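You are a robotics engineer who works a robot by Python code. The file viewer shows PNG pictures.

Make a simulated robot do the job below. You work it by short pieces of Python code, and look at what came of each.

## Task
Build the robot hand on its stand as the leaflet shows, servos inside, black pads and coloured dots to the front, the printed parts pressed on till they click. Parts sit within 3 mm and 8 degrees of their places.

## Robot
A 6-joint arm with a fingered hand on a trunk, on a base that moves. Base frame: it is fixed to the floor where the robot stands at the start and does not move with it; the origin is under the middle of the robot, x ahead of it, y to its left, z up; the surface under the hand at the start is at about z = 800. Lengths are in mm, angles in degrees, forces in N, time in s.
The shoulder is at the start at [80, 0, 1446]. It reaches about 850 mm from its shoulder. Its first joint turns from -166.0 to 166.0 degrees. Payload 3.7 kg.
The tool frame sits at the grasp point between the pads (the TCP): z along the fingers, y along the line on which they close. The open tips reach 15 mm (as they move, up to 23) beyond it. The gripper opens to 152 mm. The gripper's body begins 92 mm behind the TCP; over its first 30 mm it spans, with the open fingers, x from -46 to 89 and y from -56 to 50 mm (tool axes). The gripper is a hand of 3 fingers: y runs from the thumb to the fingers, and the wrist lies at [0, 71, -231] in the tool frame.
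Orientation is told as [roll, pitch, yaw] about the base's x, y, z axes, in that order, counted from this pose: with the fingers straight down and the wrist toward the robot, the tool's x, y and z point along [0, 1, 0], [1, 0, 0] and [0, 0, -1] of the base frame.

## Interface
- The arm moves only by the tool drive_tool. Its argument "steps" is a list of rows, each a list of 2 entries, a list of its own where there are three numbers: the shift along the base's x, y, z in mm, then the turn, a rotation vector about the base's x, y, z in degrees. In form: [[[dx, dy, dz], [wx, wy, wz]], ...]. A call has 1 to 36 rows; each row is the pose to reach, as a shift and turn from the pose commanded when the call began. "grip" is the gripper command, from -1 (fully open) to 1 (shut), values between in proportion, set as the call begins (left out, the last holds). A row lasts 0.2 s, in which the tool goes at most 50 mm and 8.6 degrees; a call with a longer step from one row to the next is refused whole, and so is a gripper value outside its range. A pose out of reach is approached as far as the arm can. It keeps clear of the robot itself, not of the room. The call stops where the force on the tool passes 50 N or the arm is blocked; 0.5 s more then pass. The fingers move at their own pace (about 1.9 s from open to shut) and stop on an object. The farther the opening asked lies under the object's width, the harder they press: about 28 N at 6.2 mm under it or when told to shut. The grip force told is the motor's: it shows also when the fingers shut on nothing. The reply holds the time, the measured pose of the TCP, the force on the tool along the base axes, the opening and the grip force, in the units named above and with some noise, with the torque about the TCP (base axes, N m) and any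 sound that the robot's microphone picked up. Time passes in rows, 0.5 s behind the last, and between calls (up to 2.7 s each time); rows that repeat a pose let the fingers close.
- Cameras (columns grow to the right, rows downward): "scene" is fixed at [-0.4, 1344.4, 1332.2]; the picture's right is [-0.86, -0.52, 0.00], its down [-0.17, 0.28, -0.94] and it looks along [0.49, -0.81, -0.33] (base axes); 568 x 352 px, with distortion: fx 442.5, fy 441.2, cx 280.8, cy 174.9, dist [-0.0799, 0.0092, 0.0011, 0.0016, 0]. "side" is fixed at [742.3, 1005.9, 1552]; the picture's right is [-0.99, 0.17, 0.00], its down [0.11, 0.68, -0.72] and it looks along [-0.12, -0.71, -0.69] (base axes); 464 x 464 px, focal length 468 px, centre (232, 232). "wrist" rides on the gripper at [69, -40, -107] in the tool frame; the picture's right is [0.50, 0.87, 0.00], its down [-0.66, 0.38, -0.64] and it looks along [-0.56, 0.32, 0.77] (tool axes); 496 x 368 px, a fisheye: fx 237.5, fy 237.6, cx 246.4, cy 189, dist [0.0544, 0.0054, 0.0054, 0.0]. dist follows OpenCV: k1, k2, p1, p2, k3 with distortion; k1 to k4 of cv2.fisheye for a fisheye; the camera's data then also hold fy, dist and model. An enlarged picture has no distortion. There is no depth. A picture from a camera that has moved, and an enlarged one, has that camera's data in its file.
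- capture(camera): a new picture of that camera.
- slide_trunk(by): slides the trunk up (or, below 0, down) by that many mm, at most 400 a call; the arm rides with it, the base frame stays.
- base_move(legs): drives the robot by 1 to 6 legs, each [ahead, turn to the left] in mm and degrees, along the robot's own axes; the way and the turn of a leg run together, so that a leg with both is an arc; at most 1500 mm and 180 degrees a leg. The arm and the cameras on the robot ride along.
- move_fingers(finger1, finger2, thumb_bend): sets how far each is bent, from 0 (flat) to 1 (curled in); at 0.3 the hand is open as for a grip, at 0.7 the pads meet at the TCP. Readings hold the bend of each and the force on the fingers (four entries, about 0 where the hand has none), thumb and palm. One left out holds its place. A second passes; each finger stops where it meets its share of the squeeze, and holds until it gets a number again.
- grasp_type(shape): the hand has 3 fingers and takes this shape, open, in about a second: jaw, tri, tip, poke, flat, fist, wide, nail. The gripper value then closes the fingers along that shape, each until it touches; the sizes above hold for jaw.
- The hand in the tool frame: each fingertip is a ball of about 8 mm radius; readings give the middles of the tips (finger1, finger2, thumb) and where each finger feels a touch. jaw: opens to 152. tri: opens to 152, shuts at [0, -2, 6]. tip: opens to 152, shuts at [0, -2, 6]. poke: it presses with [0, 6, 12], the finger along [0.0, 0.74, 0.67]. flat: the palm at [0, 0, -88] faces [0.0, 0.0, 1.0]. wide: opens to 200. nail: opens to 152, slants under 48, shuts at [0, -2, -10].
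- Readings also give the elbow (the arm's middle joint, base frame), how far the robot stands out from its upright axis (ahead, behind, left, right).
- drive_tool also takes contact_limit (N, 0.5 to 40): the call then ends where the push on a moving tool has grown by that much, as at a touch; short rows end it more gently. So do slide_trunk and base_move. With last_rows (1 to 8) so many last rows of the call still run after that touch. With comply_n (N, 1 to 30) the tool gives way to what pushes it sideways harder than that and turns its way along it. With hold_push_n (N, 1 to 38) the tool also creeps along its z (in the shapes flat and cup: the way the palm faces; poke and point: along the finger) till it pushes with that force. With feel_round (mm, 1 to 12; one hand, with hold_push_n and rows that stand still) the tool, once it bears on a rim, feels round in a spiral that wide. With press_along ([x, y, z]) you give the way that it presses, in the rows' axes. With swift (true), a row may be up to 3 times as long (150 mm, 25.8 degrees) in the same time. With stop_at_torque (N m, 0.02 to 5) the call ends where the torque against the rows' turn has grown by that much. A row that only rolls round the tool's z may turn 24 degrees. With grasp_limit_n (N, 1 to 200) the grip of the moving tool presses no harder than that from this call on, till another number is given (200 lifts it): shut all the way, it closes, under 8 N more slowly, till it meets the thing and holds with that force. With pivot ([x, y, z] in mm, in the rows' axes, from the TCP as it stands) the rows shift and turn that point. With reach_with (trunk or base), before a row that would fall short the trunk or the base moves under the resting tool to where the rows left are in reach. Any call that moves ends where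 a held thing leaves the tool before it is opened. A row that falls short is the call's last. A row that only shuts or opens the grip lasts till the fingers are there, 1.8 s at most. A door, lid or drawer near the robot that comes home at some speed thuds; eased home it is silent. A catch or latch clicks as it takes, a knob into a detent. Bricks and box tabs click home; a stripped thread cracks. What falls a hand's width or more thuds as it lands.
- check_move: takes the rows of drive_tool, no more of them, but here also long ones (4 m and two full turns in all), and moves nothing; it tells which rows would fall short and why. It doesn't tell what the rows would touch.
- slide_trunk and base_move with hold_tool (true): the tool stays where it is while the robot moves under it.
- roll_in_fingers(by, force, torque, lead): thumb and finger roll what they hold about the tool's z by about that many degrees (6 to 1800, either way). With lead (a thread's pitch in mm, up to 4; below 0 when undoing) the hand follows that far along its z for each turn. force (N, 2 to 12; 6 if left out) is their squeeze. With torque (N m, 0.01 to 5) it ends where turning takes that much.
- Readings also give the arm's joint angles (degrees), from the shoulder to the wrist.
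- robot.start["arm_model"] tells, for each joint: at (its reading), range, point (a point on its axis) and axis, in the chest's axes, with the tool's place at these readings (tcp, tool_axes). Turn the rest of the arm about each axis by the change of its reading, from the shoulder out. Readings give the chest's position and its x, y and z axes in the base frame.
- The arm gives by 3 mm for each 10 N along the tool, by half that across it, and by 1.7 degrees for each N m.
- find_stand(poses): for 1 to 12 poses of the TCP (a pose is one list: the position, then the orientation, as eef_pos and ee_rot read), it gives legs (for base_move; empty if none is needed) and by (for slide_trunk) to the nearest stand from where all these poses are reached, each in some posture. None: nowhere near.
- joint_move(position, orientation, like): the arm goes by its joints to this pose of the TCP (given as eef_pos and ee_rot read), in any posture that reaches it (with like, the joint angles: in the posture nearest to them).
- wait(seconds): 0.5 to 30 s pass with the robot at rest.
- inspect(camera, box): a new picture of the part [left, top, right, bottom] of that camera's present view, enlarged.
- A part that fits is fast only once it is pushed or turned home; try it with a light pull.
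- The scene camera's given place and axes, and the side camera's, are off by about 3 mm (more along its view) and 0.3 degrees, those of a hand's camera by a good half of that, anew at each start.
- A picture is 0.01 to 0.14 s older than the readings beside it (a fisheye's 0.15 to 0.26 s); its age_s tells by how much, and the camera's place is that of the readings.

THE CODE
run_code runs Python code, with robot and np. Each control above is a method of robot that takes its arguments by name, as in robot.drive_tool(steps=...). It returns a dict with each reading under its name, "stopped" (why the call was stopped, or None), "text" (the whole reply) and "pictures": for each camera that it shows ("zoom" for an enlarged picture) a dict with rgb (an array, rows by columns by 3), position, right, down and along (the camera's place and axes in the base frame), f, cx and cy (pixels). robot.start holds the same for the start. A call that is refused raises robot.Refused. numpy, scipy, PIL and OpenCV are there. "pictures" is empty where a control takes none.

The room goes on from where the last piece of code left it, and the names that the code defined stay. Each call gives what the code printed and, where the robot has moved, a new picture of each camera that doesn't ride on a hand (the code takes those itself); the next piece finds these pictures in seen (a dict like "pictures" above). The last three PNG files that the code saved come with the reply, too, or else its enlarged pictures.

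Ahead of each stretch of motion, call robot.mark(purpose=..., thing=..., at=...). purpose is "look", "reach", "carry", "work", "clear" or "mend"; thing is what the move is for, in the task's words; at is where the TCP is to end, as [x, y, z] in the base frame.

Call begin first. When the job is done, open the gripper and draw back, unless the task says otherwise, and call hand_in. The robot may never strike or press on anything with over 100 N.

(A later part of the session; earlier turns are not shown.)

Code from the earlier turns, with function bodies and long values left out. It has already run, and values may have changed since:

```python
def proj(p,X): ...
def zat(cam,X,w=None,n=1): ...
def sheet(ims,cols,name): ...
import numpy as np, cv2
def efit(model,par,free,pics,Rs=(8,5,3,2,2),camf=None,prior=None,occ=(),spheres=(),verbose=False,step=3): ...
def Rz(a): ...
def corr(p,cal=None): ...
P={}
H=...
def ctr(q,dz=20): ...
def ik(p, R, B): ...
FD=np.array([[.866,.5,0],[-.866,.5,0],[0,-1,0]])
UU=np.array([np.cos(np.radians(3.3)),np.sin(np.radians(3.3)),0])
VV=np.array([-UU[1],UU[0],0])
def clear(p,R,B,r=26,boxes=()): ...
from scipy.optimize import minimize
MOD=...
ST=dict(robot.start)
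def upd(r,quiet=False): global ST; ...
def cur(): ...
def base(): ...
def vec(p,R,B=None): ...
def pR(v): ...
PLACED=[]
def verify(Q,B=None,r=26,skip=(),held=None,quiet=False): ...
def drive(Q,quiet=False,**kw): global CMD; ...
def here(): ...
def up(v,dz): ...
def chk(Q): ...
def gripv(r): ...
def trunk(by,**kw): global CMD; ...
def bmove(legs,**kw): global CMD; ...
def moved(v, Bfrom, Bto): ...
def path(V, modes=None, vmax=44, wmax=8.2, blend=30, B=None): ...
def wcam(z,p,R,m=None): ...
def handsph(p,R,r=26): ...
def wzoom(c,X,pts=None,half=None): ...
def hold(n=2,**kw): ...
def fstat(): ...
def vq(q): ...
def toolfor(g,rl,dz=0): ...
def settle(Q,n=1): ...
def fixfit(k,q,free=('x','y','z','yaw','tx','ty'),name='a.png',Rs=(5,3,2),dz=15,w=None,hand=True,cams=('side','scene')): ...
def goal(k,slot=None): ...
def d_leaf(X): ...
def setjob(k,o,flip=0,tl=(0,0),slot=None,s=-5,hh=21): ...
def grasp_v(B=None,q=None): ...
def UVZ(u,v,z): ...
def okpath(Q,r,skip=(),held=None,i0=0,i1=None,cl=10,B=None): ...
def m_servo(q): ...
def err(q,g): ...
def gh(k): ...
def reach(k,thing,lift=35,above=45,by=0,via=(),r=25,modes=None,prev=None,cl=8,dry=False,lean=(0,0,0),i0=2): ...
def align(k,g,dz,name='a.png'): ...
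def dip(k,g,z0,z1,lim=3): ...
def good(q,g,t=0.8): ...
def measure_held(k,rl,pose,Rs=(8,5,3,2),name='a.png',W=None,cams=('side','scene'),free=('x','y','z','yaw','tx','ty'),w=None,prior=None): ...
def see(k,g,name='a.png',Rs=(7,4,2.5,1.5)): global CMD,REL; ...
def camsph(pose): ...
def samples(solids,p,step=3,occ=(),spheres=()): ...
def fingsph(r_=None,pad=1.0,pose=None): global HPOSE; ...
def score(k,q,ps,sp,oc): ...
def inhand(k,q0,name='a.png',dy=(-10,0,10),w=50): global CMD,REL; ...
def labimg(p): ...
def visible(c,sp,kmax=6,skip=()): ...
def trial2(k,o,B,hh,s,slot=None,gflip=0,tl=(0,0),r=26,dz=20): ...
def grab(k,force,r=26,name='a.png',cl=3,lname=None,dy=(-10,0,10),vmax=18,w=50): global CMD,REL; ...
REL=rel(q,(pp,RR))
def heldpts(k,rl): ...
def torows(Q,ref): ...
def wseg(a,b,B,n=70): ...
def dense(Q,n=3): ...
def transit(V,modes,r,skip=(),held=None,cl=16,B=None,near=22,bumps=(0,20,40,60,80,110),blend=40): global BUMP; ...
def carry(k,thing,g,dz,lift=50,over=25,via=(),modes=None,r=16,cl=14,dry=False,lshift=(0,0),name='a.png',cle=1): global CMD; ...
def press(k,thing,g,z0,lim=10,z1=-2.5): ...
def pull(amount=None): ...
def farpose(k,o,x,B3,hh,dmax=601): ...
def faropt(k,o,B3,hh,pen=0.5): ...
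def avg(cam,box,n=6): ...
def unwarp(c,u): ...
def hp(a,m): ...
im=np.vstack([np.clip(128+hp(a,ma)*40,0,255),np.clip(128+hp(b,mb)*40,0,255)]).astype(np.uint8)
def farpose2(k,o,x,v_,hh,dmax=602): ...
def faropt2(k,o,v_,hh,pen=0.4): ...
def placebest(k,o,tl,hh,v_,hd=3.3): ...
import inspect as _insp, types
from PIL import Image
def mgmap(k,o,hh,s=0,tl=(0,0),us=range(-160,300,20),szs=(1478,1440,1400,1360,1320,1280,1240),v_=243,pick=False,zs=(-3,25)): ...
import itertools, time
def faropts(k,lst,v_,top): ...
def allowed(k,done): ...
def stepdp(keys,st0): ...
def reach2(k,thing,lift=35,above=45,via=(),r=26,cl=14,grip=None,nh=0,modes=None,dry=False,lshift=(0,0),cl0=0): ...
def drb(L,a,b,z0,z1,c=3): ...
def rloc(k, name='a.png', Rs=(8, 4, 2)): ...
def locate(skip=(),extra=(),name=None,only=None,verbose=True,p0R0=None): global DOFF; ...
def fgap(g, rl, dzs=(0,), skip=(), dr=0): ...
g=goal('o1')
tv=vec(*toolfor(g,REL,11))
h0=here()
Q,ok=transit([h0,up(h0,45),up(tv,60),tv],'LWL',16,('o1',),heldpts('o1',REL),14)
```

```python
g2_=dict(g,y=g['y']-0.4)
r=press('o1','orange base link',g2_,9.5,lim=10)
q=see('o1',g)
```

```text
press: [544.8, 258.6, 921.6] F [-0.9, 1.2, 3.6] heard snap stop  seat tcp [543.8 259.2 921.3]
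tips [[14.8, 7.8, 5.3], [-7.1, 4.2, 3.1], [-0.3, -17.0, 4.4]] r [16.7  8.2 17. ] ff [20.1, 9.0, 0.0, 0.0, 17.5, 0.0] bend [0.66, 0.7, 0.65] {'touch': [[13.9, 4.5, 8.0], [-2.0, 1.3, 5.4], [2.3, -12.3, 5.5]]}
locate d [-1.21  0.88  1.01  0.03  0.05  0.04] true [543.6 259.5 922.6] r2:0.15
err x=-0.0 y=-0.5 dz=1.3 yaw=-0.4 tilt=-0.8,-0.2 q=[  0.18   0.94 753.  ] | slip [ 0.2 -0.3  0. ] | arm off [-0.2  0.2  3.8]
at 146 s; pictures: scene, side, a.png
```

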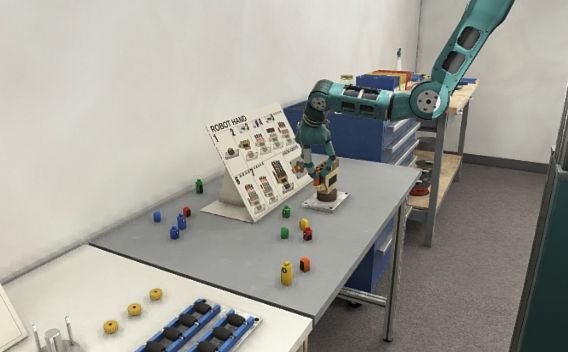

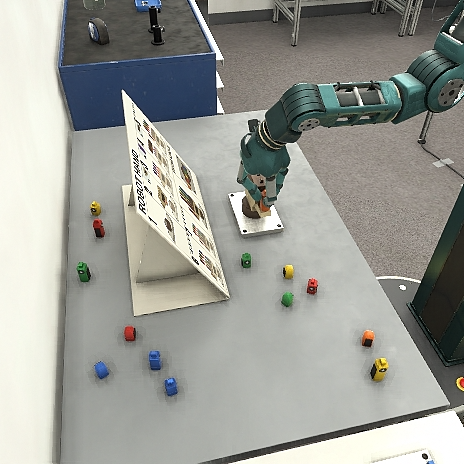

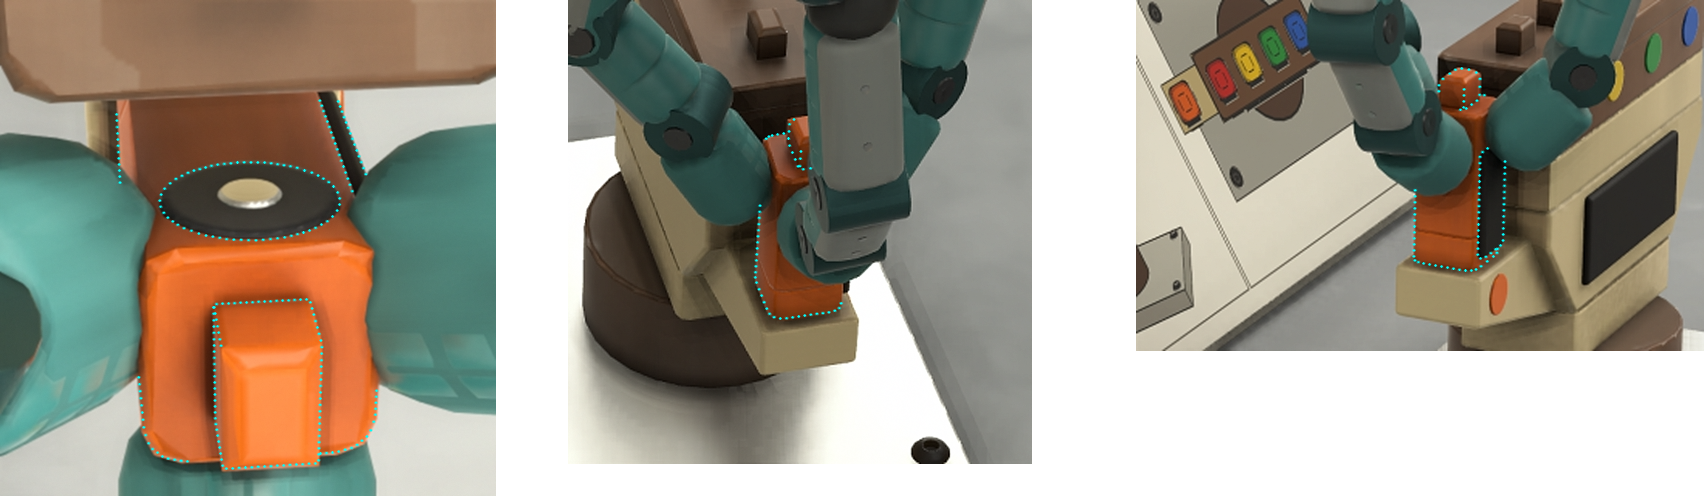

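```python
r=pull()
X=np.array([g['x'],g['y'],g['z']])
sheet([zat(c,X,w=22,n=3)['rgb'] for c in ('side','scene')],2,'a.png')
```

```text
pull: cmd +3.6 moved 0.5 F [-1.3, 2.6, -2.1] mean [-0.52, 1.52, -1.67] heard None
at 147 s; pictures: scene, side, a.png
```

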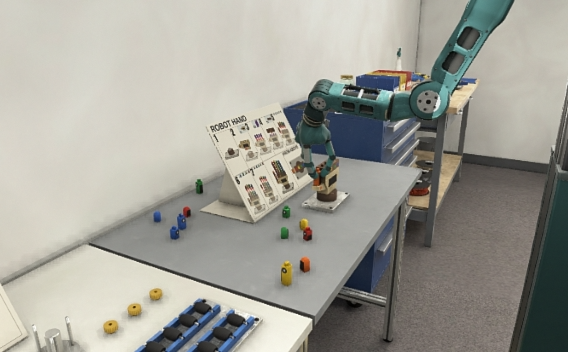

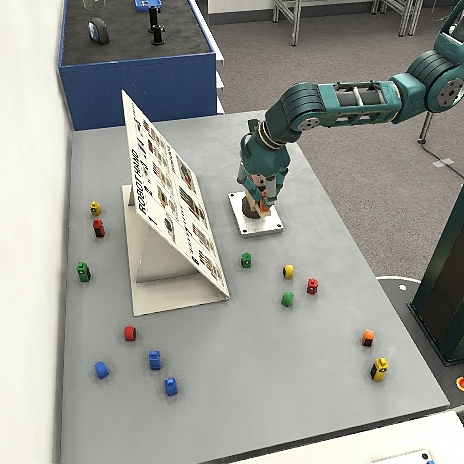

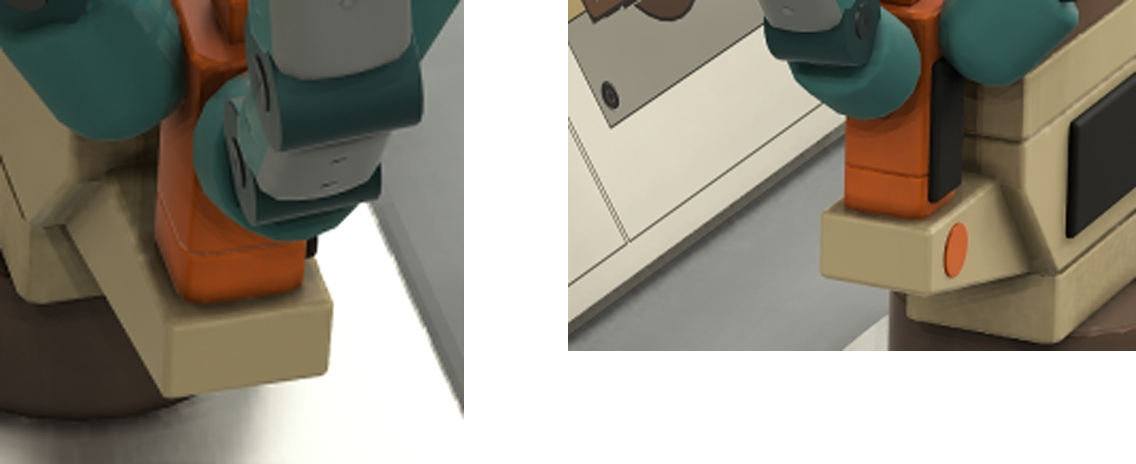

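```python
P['o1'].update(goal('o1'),tx=0,ty=0); P['o1']['z']+=0.7; PLACED.append('o1')
B=base(); print(B, B[0]*UU[0]+B[1]*UU[1], B[0]*VV[0]+B[1]*VV[1])
def Bat(u,B=None,sz=None):
    B=B or base(); hd=np.radians(B[2]); d=np.array([np.cos(hd),np.sin(hd)]); t=(u-np.array(B[:2])@UU[:2])/(d@UU[:2]); return (B[0]+t*d[0],B[1]+t*d[1],B[2],sz or B[3]),t
Bd,dist=Bat(396); print(Bd,dist)
tl=tuple((Rz(-P['g1']['yaw'])@[-5,-25,0])[:2])
setjob('g1',-150,0,tl,None,s=2.5,hh=31); gv=grasp_v(Bd); print(gv)
def cl_(v,B,r=26,skip=(),held=None):
    m,w=verify([v],B,r,skip,held,quiet=True); return m,{a:b[0] for a,b in w.items()}
for dz in (0,10,20,40,60,100,150):
    m,w=cl_(up(gv,dz),Bd,skip=('g1',)); print(dz,round(m),{a:b for a,b in w.items() if b<50})
for tilt in [(-5,-25),(-5,-20),(-5,-15),(0,-10),(0,-5),(0,0),(0,5),(5,5)]:
    p,R,B_,u=farpose2('g1',-150,np.array(tilt,float),243,31); kk,c=clear(p,R,B_,24); tl_=(Rz(-P['g1']['yaw'])@[*tilt,0])[:2]
    print(tilt,'u %.0f sz %.0f mg %.0f'%(u,B_[3],kk['mg']),{a:round(b) for a,b in c.items()},placebest('g1',-150,tl_,31,243))
Image.new('RGB',(8,8)).save('a.png')
```

```text
(25.65, 245.2, 3.7, 1475.5) 39.72216700663572 243.31689614224683
(np.float64(381.19387834176155), np.float64(268.19199124103176), 3.7, 1475.5) 356.28651544442295
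[938.91 323.6  836.53  20.37  -5.   -25.  ]
0 1 {'leaf': 18, 'wall': 15}
10 7 {'leaf': 20, 'wall': 15}
20 14 {'leaf': 21, 'wall': 15}
40 20 {'leaf': 25, 'wall': 15}
60 14 {'leaf': 29, 'wall': 15}
100 5 {'leaf': 24, 'wall': 15}
150 -6 {'leaf': 15, 'wall': 15}
(-5, -25) u 398 sz 1472 mg 5 {'leaf': 16, 'wall': 17, 'table': 234, 'col': 189} (17, -80)
(-5, -20) u 398 sz 1450 mg 5 {'leaf': 22, 'wall': 13, 'table': 236, 'col': 194} (12, -60)
(-5, -15) u 398 sz 1423 mg 5 {'leaf': 23, 'wall': 6, 'table': 237, 'col': 200} (10, -50)
(0, -10) u 398 sz 1399 mg 5 {'leaf': 23, 'wall': -13, 'table': 239, 'col': 206} (7, -30)
(0, -5) u 398 sz 1361 mg 3 {'leaf': 13, 'wall': -35, 'table': 236, 'col': 212} (4, -10)
(0, 0) u 398 sz 1314 mg -6 {'leaf': -2, 'wall': -55, 'table': 231, 'col': 218} (1, 10)
(0, 5) u 398 sz 1256 mg -16 {'leaf': -24, 'wall': -76, 'table': 224, 'col': 224} (-2, 30)
(5, 5) u 398 sz 1264 mg -14 {'leaf': -22, 'wall': -75, 'table': 225, 'col': 224} (-4, 40)
at 147 s; pictures: a.png
```

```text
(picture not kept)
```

```python
tl=tuple((Rz(-P['g1']['yaw'])@[-5,-20,0])[:2])
setjob('g1',-150,0,tl,None,s=2.5,hh=31); gv=grasp_v(Bd); print(gv)
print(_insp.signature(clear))
def quick(v,B,r=24,held=None):
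    p,R=pR(v); kk,c=clear(p,R,B,r); 
    if held is not None:
        H=held[:,:3]@R.T+p; c['leaf']=min(c['leaf'],d_leaf(H).min()); c['wall']=min(c['wall'],(1003-H@UU).min())
    return kk['mg'],c
def sweep(v,Bd,u0,r=24,held=None,n=12):
    m=99
    for u in np.linspace(u0,np.array(Bd[:2])@UU[:2],n):
        Bi,t=Bat(u,Bd); vi=moved(v,Bd,Bi); mg,c=quick(vi,Bi,r,held); m=min(m,c['leaf'],c['wall'])
    return m
def findtravel(pre,Bd,held=None,x0=None,r=24,want=22):
    def ev(x):
        T=np.array(x); L=[quick(v,Bd,r,held) for v in np.linspace(T,pre,8)[:-1]]
        mg=min(a for a,c in L); c=min(min(c['leaf'],c['wall']+4) for a,c in L); s=sweep(T,Bd,200,r,held,9); return mg,c,s
    def f(x):
        mg,c,s=ev(x); return -(min(c,want)+min(s,want+6)+2*min(mg,6))+0.02*np.linalg.norm((x-pre)[:3])+0.06*np.linalg.norm((x-pre)[3:])
    x0=np.array(x0,float); s=minimize(f,x0,method='Nelder-Mead',options=dict(initial_simplex=np.vstack([x0,x0+np.diag([-25,25,15,20,10,-10])]),maxfev=500,xatol=1,fatol=.1))
    print(s.x.round(),np.round(ev(s.x),1)); return s.x
pre=up(gv,62)
t=time.time()
for x0 in ([930,330,1100,20,-5,-50],[930,330,1100,70,-5,-25],[930,420,1080,40,-5,-30]):
    findtravel(pre,Bd,x0=x0)
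print(time.time()-t)
Image.new('RGB',(8,8)).save('a.png')
```

```text
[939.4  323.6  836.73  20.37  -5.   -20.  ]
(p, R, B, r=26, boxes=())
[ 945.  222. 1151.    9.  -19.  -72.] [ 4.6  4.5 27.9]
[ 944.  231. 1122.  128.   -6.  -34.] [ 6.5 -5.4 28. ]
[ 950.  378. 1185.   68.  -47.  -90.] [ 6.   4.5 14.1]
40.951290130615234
at 147 s; pictures: a.png
```

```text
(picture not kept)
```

```python
def findtravel(pre,Bd,held=None,x0=None,r=24,want=22,zmin=885,maxfev=350):
    def ev(x):
        T=np.array(x); L=[quick(v,Bd,r,held) for v in np.linspace(T,pre,9)[:-1]]
        mg=min(a for a,c in L); c=min(min(c['leaf'],c['wall']+6) for a,c in L); s=sweep(T,Bd,120,r,held,12); return mg,c,s
    def f(x):
        mg,c,s=ev(x); return -(min(c,want)+min(s,want+10)+2*min(mg,7))+0.02*np.linalg.norm((x-pre)[:3])+0.06*np.linalg.norm((x-pre)[3:])+max(0,zmin-x[2])
    x0=np.array(x0,float); s=minimize(f,x0,method='Nelder-Mead',options=dict(initial_simplex=np.vstack([x0,x0+np.diag([-20,20,15,15,8,-8])]),maxfev=maxfev,xatol=1,fatol=.1))
    print(s.x.round(),np.round(ev(s.x),1)); return s.x
for dz in (0,20,40,60,80,100):
    m,w=cl_(up(gv,dz),Bd,r=24,skip=('g1',)); print(dz,round(m),{a:b for a,b in w.items() if b<50})
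pre=up(gv,68)
T1=findtravel(pre,Bd,x0=[905,530,925,25,-5,-20],zmin=900)
Image.new('RGB',(8,8)).save('a.png')
```

```text
0 -13 {'leaf': 24, 'wall': 12}
20 0 {'leaf': 28, 'wall': 12}
40 12 {'leaf': 32, 'wall': 12}
60 13 {'leaf': 37, 'wall': 12}
80 8 {'leaf': 39, 'wall': 12}
100 3 {'leaf': 33, 'wall': 12}
[891. 524. 916.  21.  -5. -21.] [ 7.3 22.1 32.3]
at 147 s; pictures: a.png
```

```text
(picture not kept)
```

```python
B=base(); Bd,dist=Bat(396); Tn=moved(T1,Bd,B); h0=here(); print(Tn,h0)
Q1,ok=transit([h0,up(h0,45),Tn],'LW',25,(),None,16); print(ok,okpath(Q1,25,i0=1,cl=0)); print(Q1[::3].round())
def sweepchk(v,B,d,r=25,skip=(),held=None,n=24):
    hd=np.radians(B[2]); W={}
    for t in np.linspace(0,d,n):
        Bi=(B[0]+t*np.cos(hd),B[1]+t*np.sin(hd),B[2],B[3]); w=verify([moved(v,B,Bi)],Bi,r,skip,held,quiet=True)[1]
        for a,b in w.items(): W[a]=min(W.get(a,999),b[0])
    print('sweep',{a:b for a,b in W.items() if b<60}); return min(W.values())
sweepchk(Tn,B,dist)
Q2=path([T1,up(gv,62)],B=Bd); verify(dense(np.vstack([T1,Q2])),Bd,25)
Image.new('RGB',(8,8)).save('a.png')
```

```text
[535.79 501.33 915.65  20.58  -4.63 -20.97] [543.59 259.48 926.23 152.4   -4.61   5.42]
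bump 0 rows 20 margin 6 clear (23, 'o1') max lean 22
19 rows; joint margin (6.3, 10, [-23.0, 28.0, 66.0, -37.0, -109.0, -46.0]) max dj 10 near: {'o1': (23, 4), 'bar': (25, 0)}
True True
[[544. 259. 950. 152.  -5.   5.]
 [547. 278. 968. 131.  -5.   1.]
 [543. 305. 963. 108.  -5.  -4.]
 [540. 344. 954.  85.  -4.  -9.]
 [558. 399. 942.  64.  -1. -19.]
 [547. 454. 927.  41.  -2. -21.]
 [535. 497. 917.  22.  -5. -21.]]
sweep {'leaf': 32, 'wall': 49, 'b1': 58}
22 rows; joint margin (7.3, 0, [-32.0, 44.0, 31.0, -4.0, -99.0, 19.0]) max dj 3 near: {'wall': (12, 21), 'leaf': (23, 7)}
at 147 s; pictures: scene, side, a.png
```

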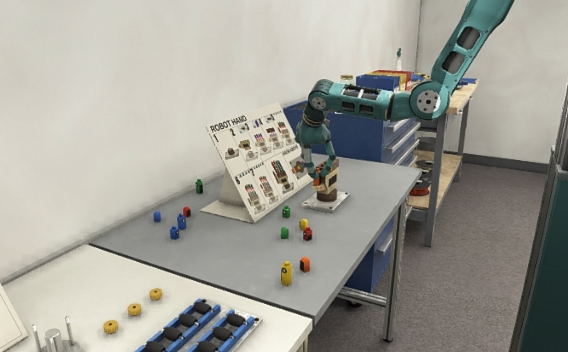

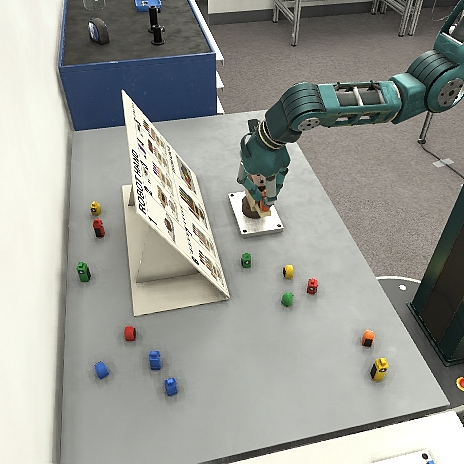

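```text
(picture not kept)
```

```python
robot.mark(purpose='clear',thing='orange base link',at=up(h0,45)[:3].round().tolist()); hold(1,grip=gripv(25),quiet=True); fstat()
robot.mark(purpose='reach',thing='green base link',at=gv[:3].round().tolist())
r=drive(Q1); print(ST['stands out'])
q=fixfit('o1',P['o1'],name='a.png',w=45); print(err(q,goal('o1')))
```

```text
tips [[22.0, 13.3, 5.5], [-21.0, 12.2, 6.0], [-0.5, -24.6, 5.2]] r [25.7 24.3 24.6] ff [0.1, 0.0, 0.0, 0.1, 0.0, 0.1] bend [0.61, 0.61, 0.61] {}
t=152.6 pos=[537.3, 500.3, 913.4] rot=[-12.4, -17.7, 22.8] F=[-0.3, -0.1, -0.1] T=[0.0, -0.01, -0.02] w=33.1 gf=0.0 stop=None {"joints allow a turn about the tool's z of": [150.0, -20.0]}
[568.0, 268.0, 325.0, 304.0]
err x=-0.1 y=-0.4 dz=0.9 yaw=-0.1 tilt=-0.4,0.1 q=[  0.32   0.78 640.  ]
at 153 s; pictures: scene, side, a.png
```

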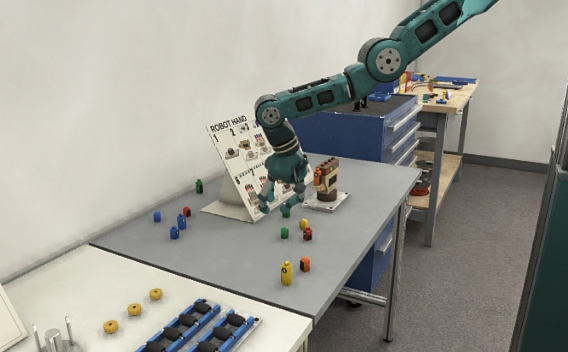

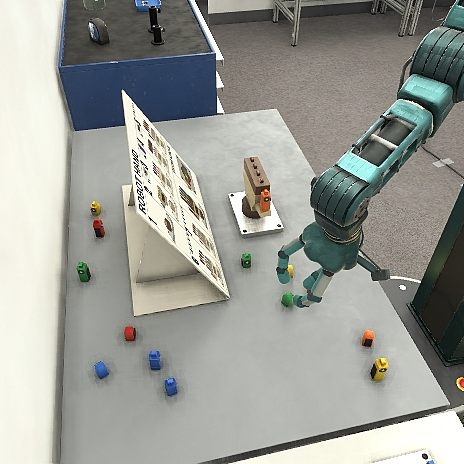

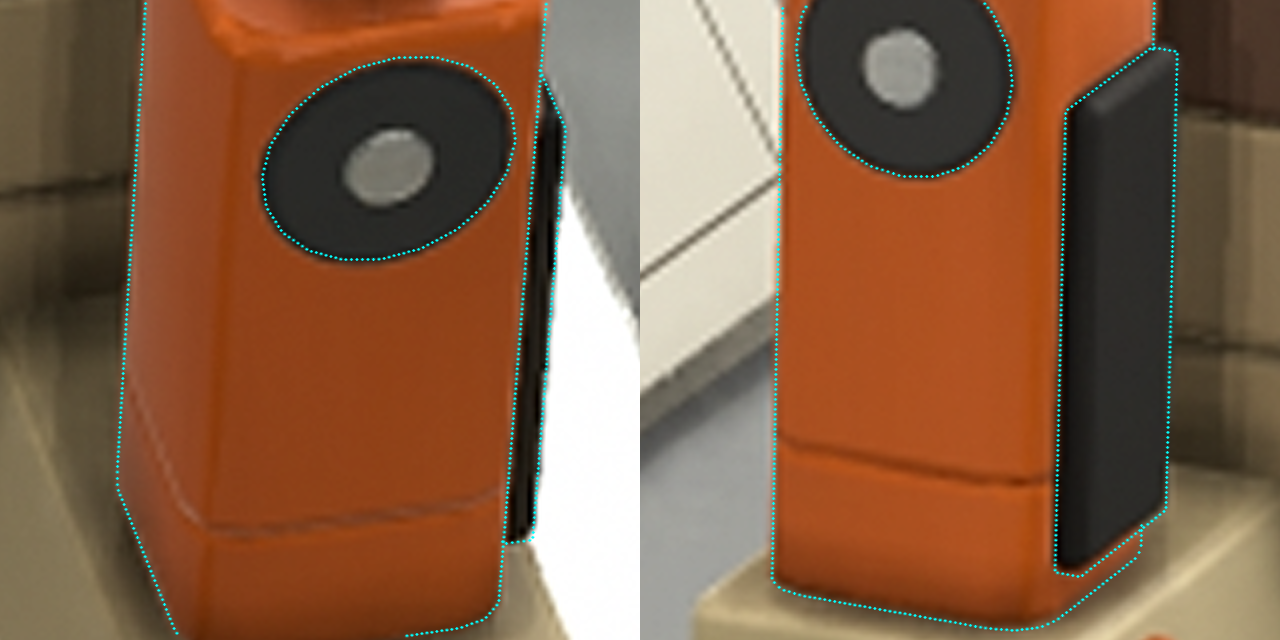

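```python
P['palm']['y']-=0.4; P['bar']['y']-=0.4; P['o1'].update(goal('o1')); P['o1']['z']+=0.9
_goal=goal
def goal(k,slot=None):
    g=_goal(k,slot)
    if k[0]=='o': g['z']+=0.9
    return g
def buv(): B=base(); return 'u %.1f v %.1f hd %.1f sz %.1f'%(np.array(B[:2])@UU[:2],np.array(B[:2])@VV[:2],B[2],B[3])
B=base(); Bd,dist=Bat(395); print(buv(),dist)
if sweepchk(here(),B,dist+8)>20:
    r=bmove([[round(dist),-0.5]]); print(buv(), here())
Image.new('RGB',(8,8)).save('a.png')
```

```text
u 39.7 v 243.1 hd 3.6 sz 1475.5 355.3470120998544
sweep {'leaf': 32, 'wall': 42, 'b1': 58}
t=155.4 pos=[900.2, 520.5, 912.5] rot=[-12.4, -17.6, 22.8] F=[-0.1, -0.2, 0.1] T=[0.03, 0.0, -0.03] w=33.1 gf=0.0 stop=None {}
base [ 388.2  269.     3.7 1476.1] uv [403. 246.]
u 403.0 v 246.3 hd 3.7 sz 1476.1 [900.2  520.5  912.5   20.87  -4.9  -20.85]
at 155 s; pictures: scene, side, a.png
```

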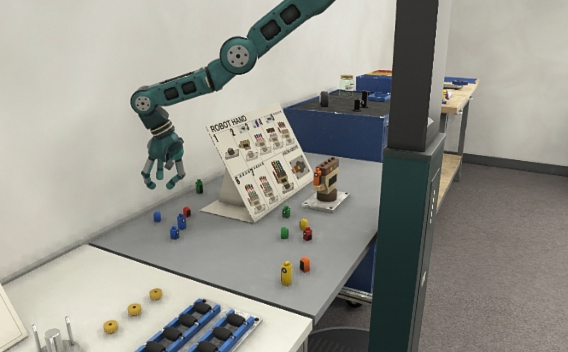

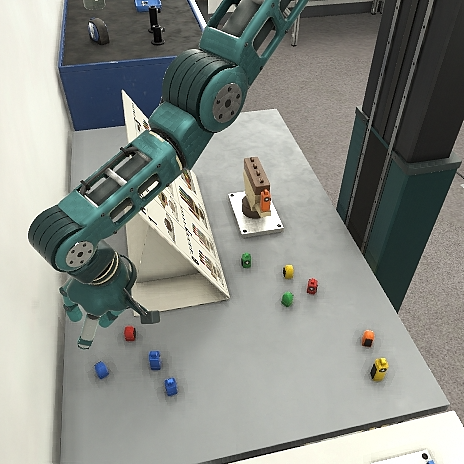

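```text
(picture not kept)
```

```python
pp,RR,L=locate(name='b.png')
B=base(); gv=grasp_v(B)
for sz in (1476,1466,1460,1455,1450):
    m,w=cl_(gv,(*B[:3],sz),r=25,skip=('g1',)); print(sz,round(m),{a:b for a,b in w.items() if b<50})
Q2=path([here(),up(gv,68),up(gv,58)],blend=20); verify(dense(np.vstack([here(),Q2])),None,25); print(chk(Q2))
# model of the arm against the picture
c=corr(zat('side',np.array([850,430,1050.]),w=260,n=1)); H=handsph(*cur(),25); im=np.ascontiguousarray(c['rgb']).copy()
for s in H:
    uv=proj(c,s[:3][None])[0]; d=(s[:3]-c['position'])@c['along']; cv2.circle(im,(int(uv[0]),int(uv[1])),int(s[3]*c['f']/d),(0,255,255),1)
Image.fromarray(im).save('a.png')
```

```text
locate d [-1.14  1.51  0.12 -0.04 -0.06 -0.12] true [899.1 522.  912.6] b3:0.10 r3:0.07
1476 -8 {'leaf': 24, 'wall': 12}
1466 -2 {'leaf': 24, 'wall': 12}
1460 2 {'leaf': 24, 'wall': 12}
1455 5 {'leaf': 23, 'wall': 12}
1450 8 {'leaf': 17, 'wall': 12}
22 rows; joint margin (5.1, 0, [-32.0, 45.0, 29.0, -4.0, -98.0, 19.0]) max dj 3 near: {'wall': (12, 21), 'leaf': (27, 7), 'g1': (28, 21)}
every row is in reach
Traceback (most recent call last):
  File "code122", line 7, in <module>
    c=corr(zat('side',np.array([850,430,1050.]),w=260,n=1)); H=handsph(*cur(),25); im=np.ascontiguousarray(c['rgb']).copy()
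           ~~~^^^^^^^^^^^^^^^^^^^^^^^^^^^^^^^^^^^^^^^^^^^^
  File "code6", line 8, in zat
    b=zbox(cam,X,w); z=robot.inspect(camera=cam,box=b)['pictures']['zoom']
                       ~~~~~~~~~~~~~^^^^^^^^^^^^^^^^^^
Refused: -25 is not a number from 0 to 464
at 155 s; pictures: scene, side, b.png
```

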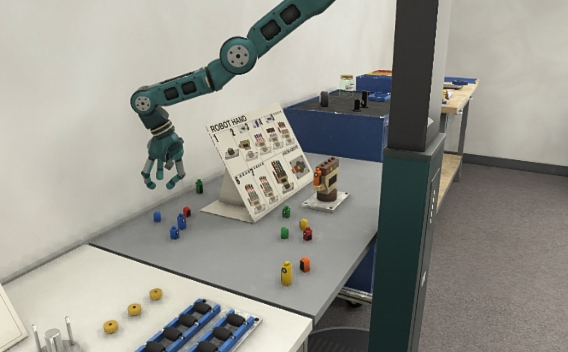

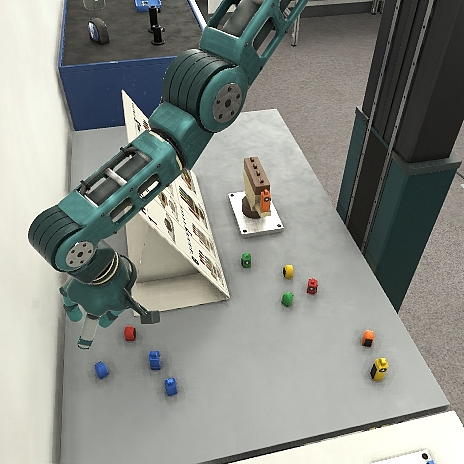

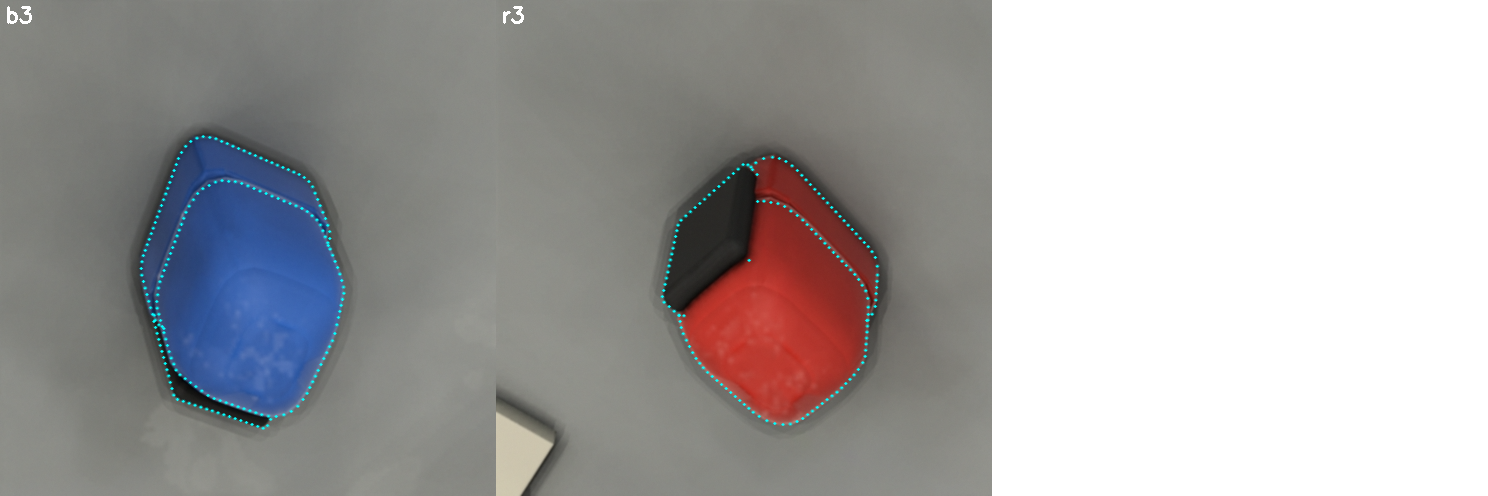

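```python
CMD=(pp,RR)
Q2=path([here(),up(gv,66),up(gv,56)],blend=25,vmax=32); m,w=verify(dense(np.vstack([here(),Q2])),None,25)
if m>2 and min(b[0] for b in w.values())>=11:
    r=drive(Q2)
    if not r['stopped']:
        r=trunk(-21); print(buv())
        pp,RR,L=locate(name='b.png'); q=rloc('g1')
```

```text
28 rows; joint margin (5.2, 0, [-32.0, 45.0, 29.0, -4.0, -98.0, 19.0]) max dj 3 near: {'wall': (12, 27), 'g1': (26, 27), 'leaf': (27, 9)}
t=157.5 pos=[939.1, 322.7, 892.8] rot=[-12.0, -17.3, 22.4] F=[0.1, -0.5, 0.0] T=[0.0, -0.02, -0.04] w=33.1 gf=0.0 stop=None {"joints allow a turn about the tool's z of": [180.0, -160.0]}
t=158.5 pos=[939.7, 323.2, 873.2] rot=[-12.0, -17.1, 22.4] F=[0.0, 0.4, 1.1] T=[-0.02, 0.03, 0.04] w=33.1 gf=0.0 stop=None {}
u 402.1 v 246.5 hd 3.7 sz 1456.8
locate d [ 0.83  0.37 -1.43  0.02 -0.06  0.07] true [940.5 323.6 871.8] g1:0.05
seen from hand: err x=0.1 y=-1.0 dz=0.0 yaw=0.1 tilt=0.0,0.0 q=[  0.32   0.88 648.  ] | free z: err x=-1.0 y=-0.4 dz=1.5 yaw=-0.3 tilt=0.0,0.0 q=[  0.16   0.91 635.  ]
at 158 s; pictures: scene, side, b.png, a.png
```

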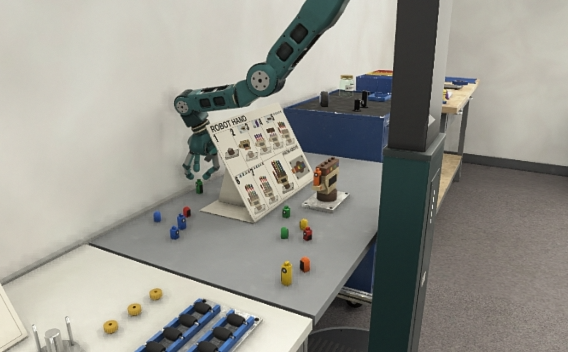

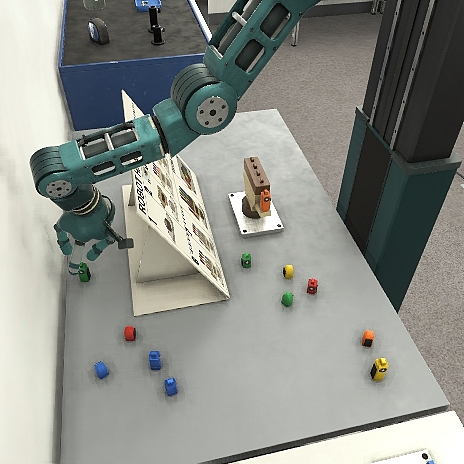

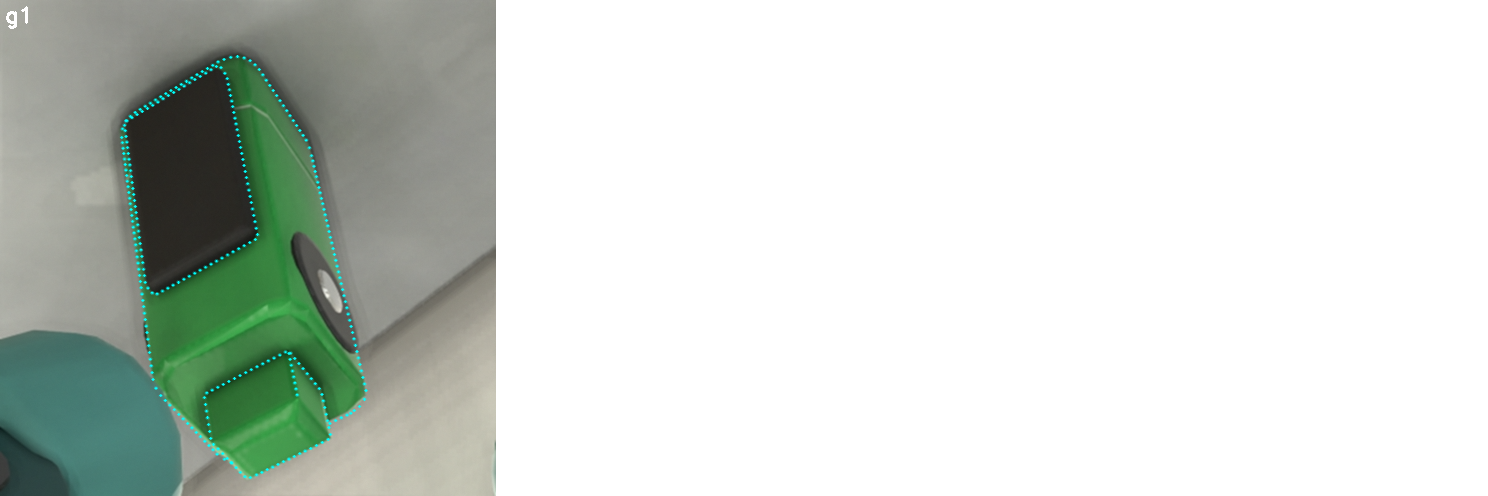

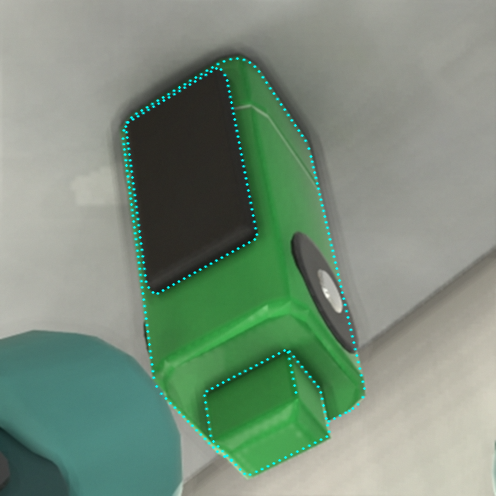

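```python
pp0,RR0=cur(); W=robot.capture(camera='wrist')['pictures']['wrist']; sp=fingsph(ST,1.5,(pp0,RR0)); q0=dict(P['g1'],tx=0,ty=0)
zw=wcam(wzoom(wcam(W,pp0,RR0),None,MOD['g1'](q0)),pp0,RR0); zw['rs']=max(1,zw['f']/520)
qq=efit(MOD['g1'],q0,['x','y','z','yaw'],[zw],Rs=(8,4,2),spheres=sp)
qq=efit(MOD['g1'],qq,['x','y','z','yaw','a','b'],[zw],Rs=(3,2),spheres=sp); print(err(qq,q0),qq['a'],qq['b'])
def contacts(k,v,q=None,rb=8):
    q=q or P[k]; p,R=pR(v); out=[]; c=np.array([q['x'],q['y'],q['z']]); Rp=Rz(q['yaw'])
    for d in FD:
        for r in np.arange(30,4,-.1):
            X=(p+R@(np.array(d)*r+[0,0,6])-c)@Rp; N=np.clip(X,[-9,-9,0],[9,9,q['h']])
            if np.linalg.norm(X-N)<rb: break
        out.append((round(r,1),X.round(1).tolist()))
    return out
for s in (0,2,3):
    setjob('g1',-150,0,tl,None,s=s,hh=30); print(s,contacts('g1',grasp_v()))
Image.new('RGB',(8,8)).save('a.png')
```

```text
err x=-1.0 y=-0.3 dz=1.6 yaw=-0.3 tilt=0.0,0.0 q=[  0.16   0.93 637.  ] 17.755591149065722 17.810750352975212
0 [(np.float64(17.0), [-0.1, -17.0, 29.5]), (np.float64(20.8), [-16.8, 10.3, 36.6]), (np.float64(20.7), [16.8, 10.4, 24.0])]
2 [(np.float64(15.0), [-0.1, -17.0, 29.6]), (np.float64(21.0), [-17.0, 8.4, 36.7]), (np.float64(20.9), [17.0, 8.5, 23.9])]
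3 [(np.float64(14.0), [-0.1, -17.0, 29.6]), (np.float64(21.0), [-17.0, 7.4, 36.7]), (np.float64(20.9), [17.0, 7.5, 23.9])]
at 158 s; pictures: a.png
```

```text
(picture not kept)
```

```python
setjob('g1',-150,0,tl,None,s=2.5,hh=29.5)
CMD=(pp,RR); gv=grasp_v(); Q=settle(path([here(),up(gv,18),gv],vmax=15),1)
if okpath(Q,27,skip=('g1',),cl=9) and okpath(Q,27,cl=-0.5):
    r=drive(Q,grip=gripv(27))
    if not r['stopped']:
        pp,RR,L=locate(); print('true',pp.round(1),'aim',gv.round(1)); print(contacts('g1',vec(pp,RR)))
        sheet([zat(c,ctr(P['g1'],20),w=50,n=1)['rgb'] for c in ('side','scene')],2,'a.png')
```

```text
6 rows; joint margin (2.6, 5, [-8.0, 40.0, 24.0, -13.0, -86.0, -1.0]) max dj 6 near: {'wall': (11, 0), 'leaf': (24, 4)}
6 rows; joint margin (2.6, 5, [-8.0, 40.0, 24.0, -13.0, -86.0, -1.0]) max dj 6 near: {'g1': (5, 5), 'wall': (11, 0), 'leaf': (24, 4)}
t=159.7 pos=[937.2, 322.9, 837.2] rot=[-11.7, -16.7, 22.0] F=[0.5, 0.6, -0.7] T=[-0.01, -0.02, -0.02] w=36.6 gf=0.1 stop=None {"joints allow a turn about the tool's z of": [170.0, -160.0]}
locate d [ 0.78  0.45  0.97 -0.03  0.03  0.06] true [938.  323.4 838.2] g1:0.04
true [938.  323.4 838.2] aim [939.4 323.6 835.2  20.4  -5.  -20. ]
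[(np.float64(14.9), [1.3, -16.9, 32.0]), (np.float64(22.6), [-16.9, 9.2, 39.5]), (np.float64(19.1), [17.0, 7.6, 26.9])]
at 160 s; pictures: scene, side, a.png
```

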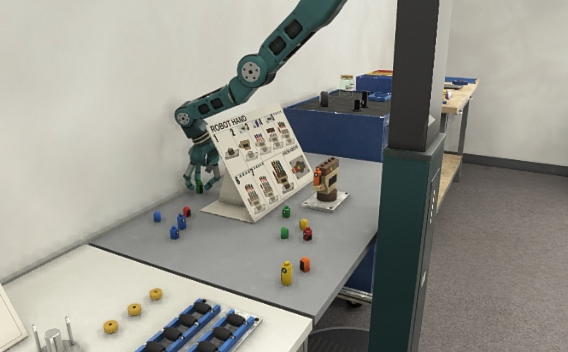

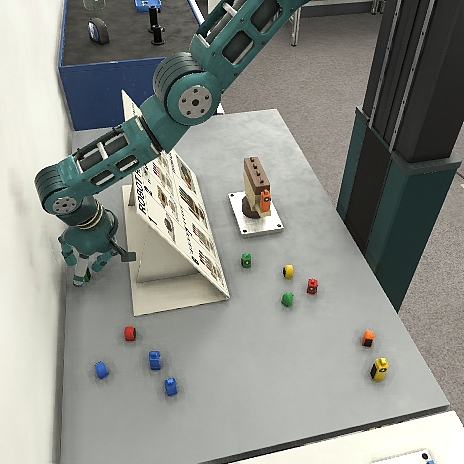

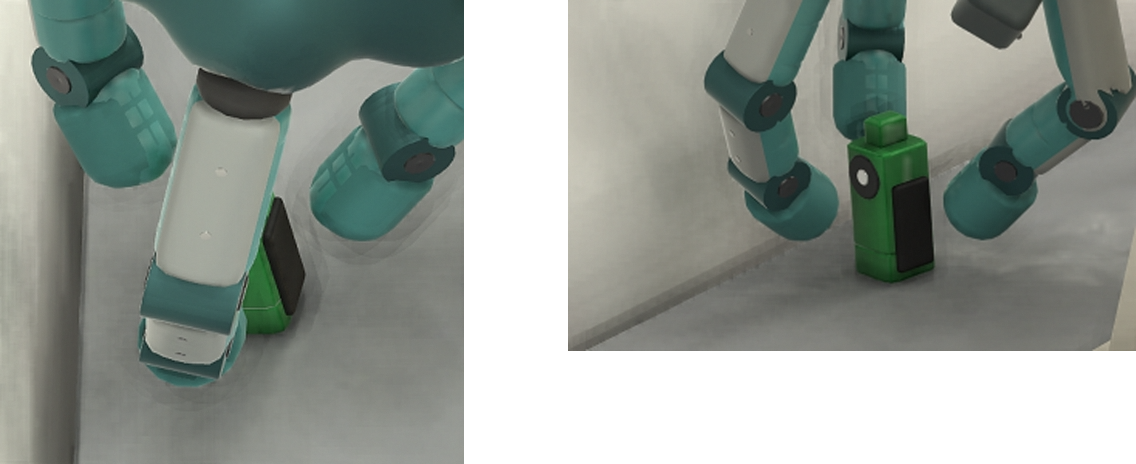

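```python
CMD=(pp,RR); Q=settle(np.array([up(gv,-0.5)]),1); print(chk(Q)); 
if okpath(Q,27,cl=-0.5):
    r=drive(Q); pp,RR,L=locate(); print(buv(),'true',pp.round(1),'aim',gv.round(1)); print(contacts('g1',vec(pp,RR)))
Image.new('RGB',(8,8)).save('a.png')
```

```text
every row is in reach
2 rows; joint margin (3.9, 1, [-8.0, 39.0, 27.0, -13.0, -87.0, -1.0]) max dj 0 near: {'g1': (5, 1), 'wall': (12, 1), 'leaf': (24, 1)}
t=160.4 pos=[940.7, 323.5, 833.1] rot=[-11.7, -16.6, 22.0] F=[-0.1, 0.3, -0.3] T=[-0.04, -0.05, -0.01] w=36.6 gf=0.0 stop=None {"joints allow a turn about the tool's z of": [170.0, -160.0]}
locate d [-1.67 -0.6  -0.89 -0.06  0.02  0.08] true [939.  322.9 832.2] g1:0.05
u 402.7 v 246.3 hd 3.7 sz 1454.7 true [939.  322.9 832.2] aim [939.4 323.6 835.2  20.4  -5.  -20. ]
[(np.float64(15.2), [0.2, -16.9, 26.1]), (np.float64(21.3), [-17.0, 8.8, 33.1]), (np.float64(20.5), [17.0, 8.6, 20.6])]
at 160 s; pictures: scene, side, a.png
```

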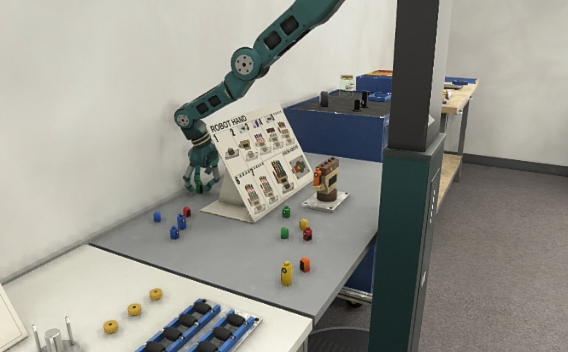

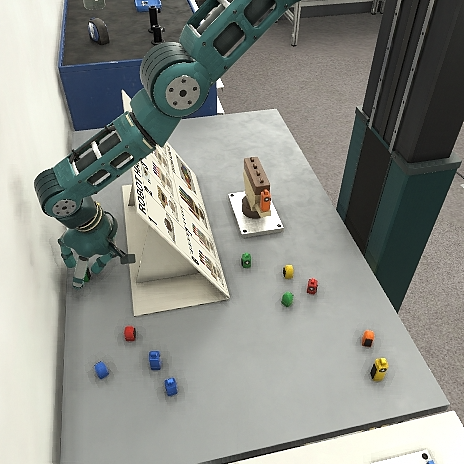

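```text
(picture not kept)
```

```python
hold(1,grip=1,grasp_limit_n=7,quiet=True); upd(robot.wait(seconds=0.5)); fstat()
def pics3(X,w=45,name='a.png',extra=()):
    W=robot.capture(camera='wrist')['pictures']['wrist']; c=wcam(W,*cur()); cub=[dict(a=1)]
    ims=[zat(c_,X,w=w,n=1)['rgb'] for c_ in ('side','scene')]
    z=robot.inspect(camera='wrist',box=[170,120,320,270])['pictures']['zoom']['rgb']
    sheet([z]+ims,3,name)
pics3(ctr(P['g1'],20))
```

```text
t=162.0 pos=[939.0, 323.8, 832.7] rot=[-11.7, -16.6, 22.0] F=[0.6, 0.3, -0.4] T=[0.04, -0.01, 0.02] w=18.3 gf=5.0 stop=None {'mean force': [-0.14, -0.16, -0.22], 'touch': [[6.2, 3.9, 5.6], [-11.6, 4.6, 4.9], [-2.0, -13.2, 6.7]]}
tips [[12.4, 6.8, 5.3], [-15.8, 8.3, 5.5], [-0.2, -17.4, 5.9]] r [14.1 17.8 17.4] ff [3.2, 5.0, 0.1, 0.0, 4.5, 0.0] bend [0.68, 0.64, 0.65] {'touch': [[6.2, 3.9, 5.6], [-11.6, 4.6, 4.9], [-2.0, -13.2, 6.7]]}
at 162 s; pictures: scene, side, a.png
```

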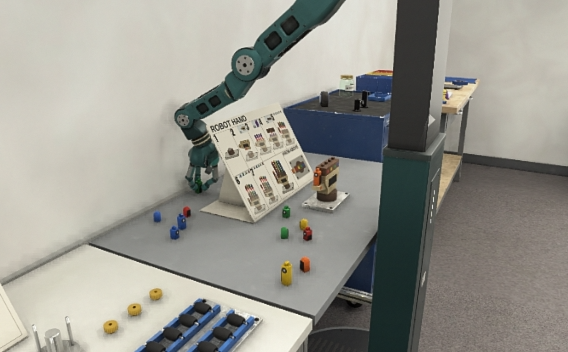

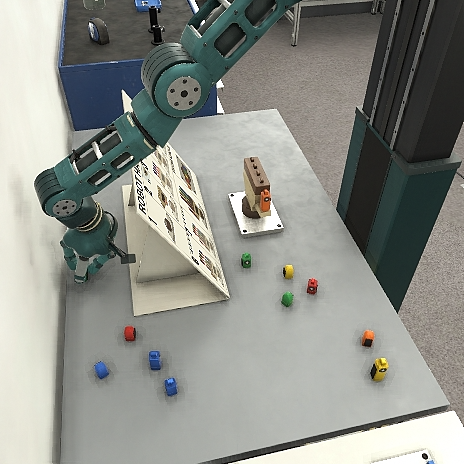

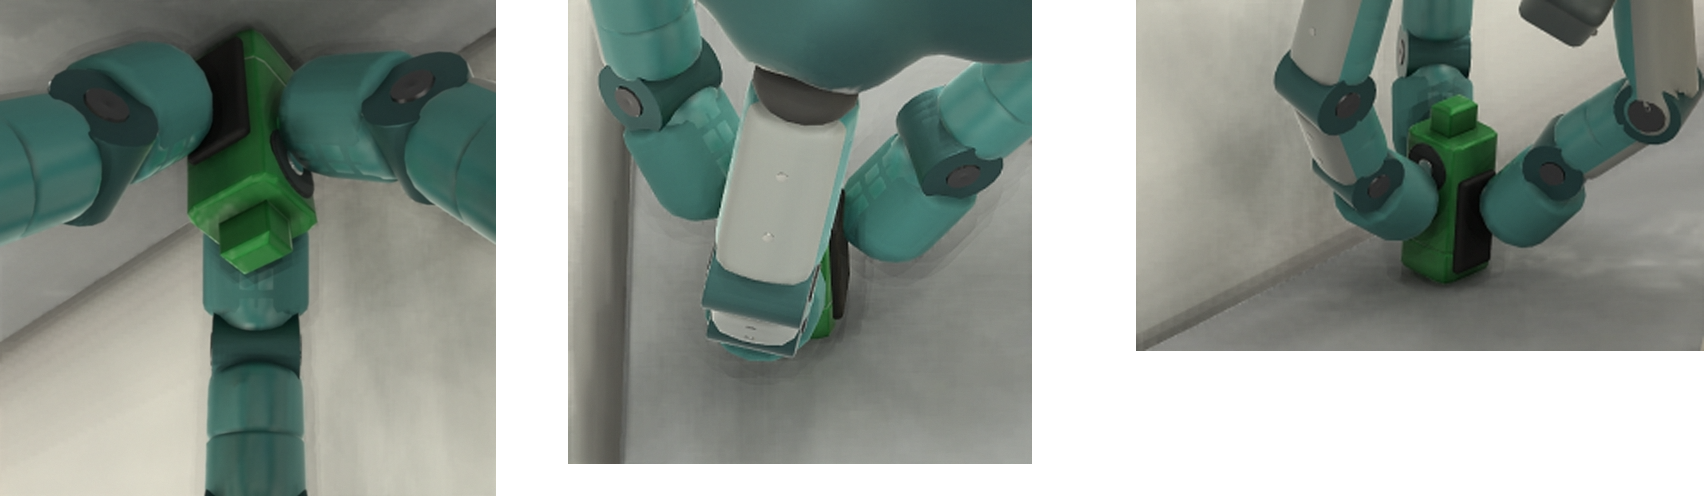

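```python
q=inhand('g1',P['g1'],dy=(-8,0,8))
g=goal('g1'); p,R=toolfor(g,REL,0); print(vec(p,R))
def placemap(k,g,us,zs=(-3,12,30),sz=1477,v_=None):
    B=base(); p,R=toolfor(g,REL,0)
    print('u   ',' '.join('%4d'%u for u in us))
    for z in zs: print('%4d'%z,' '.join('%4d'%max(-99,ik(p+[0,0,z],R,Bat(u,B,sz)[0])['mg']) for u in us))
placemap('g1',g,range(-120,100,10))
```

```text
nothing visible
in hand: err x=2.9 y=-0.1 dz=1.2 yaw=5.5 tilt=-0.8,-9.3 q=[  0.11   0.96 719.  ] scores [-27. -29. -31. -56.]
rel [ 1.4 -3.8 31.1]
[545.85 164.43 959.62  27.75  -2.67 -10.79]
u    -120 -110 -100  -90  -80  -70  -60  -50  -40  -30  -20  -10    0   10   20   30   40   50   60   70   80   90
  -3  -74  -64  -56  -47  -38  -29  -20  -11   -2    5    8    5    2    0   -1   -2   -4   -5   -6   -7   -8   -9
  12  -67  -58  -49  -40  -31  -22  -13   -4    4    7    3    1    0   -2   -4   -5   -6   -8   -9  -10  -10  -11
  30  -60  -51  -42  -33  -24  -15   -6    2    5    2    0   -2   -4   -6   -7   -8  -10  -11  -12  -13  -14  -14
at 162 s; pictures: a.png
```

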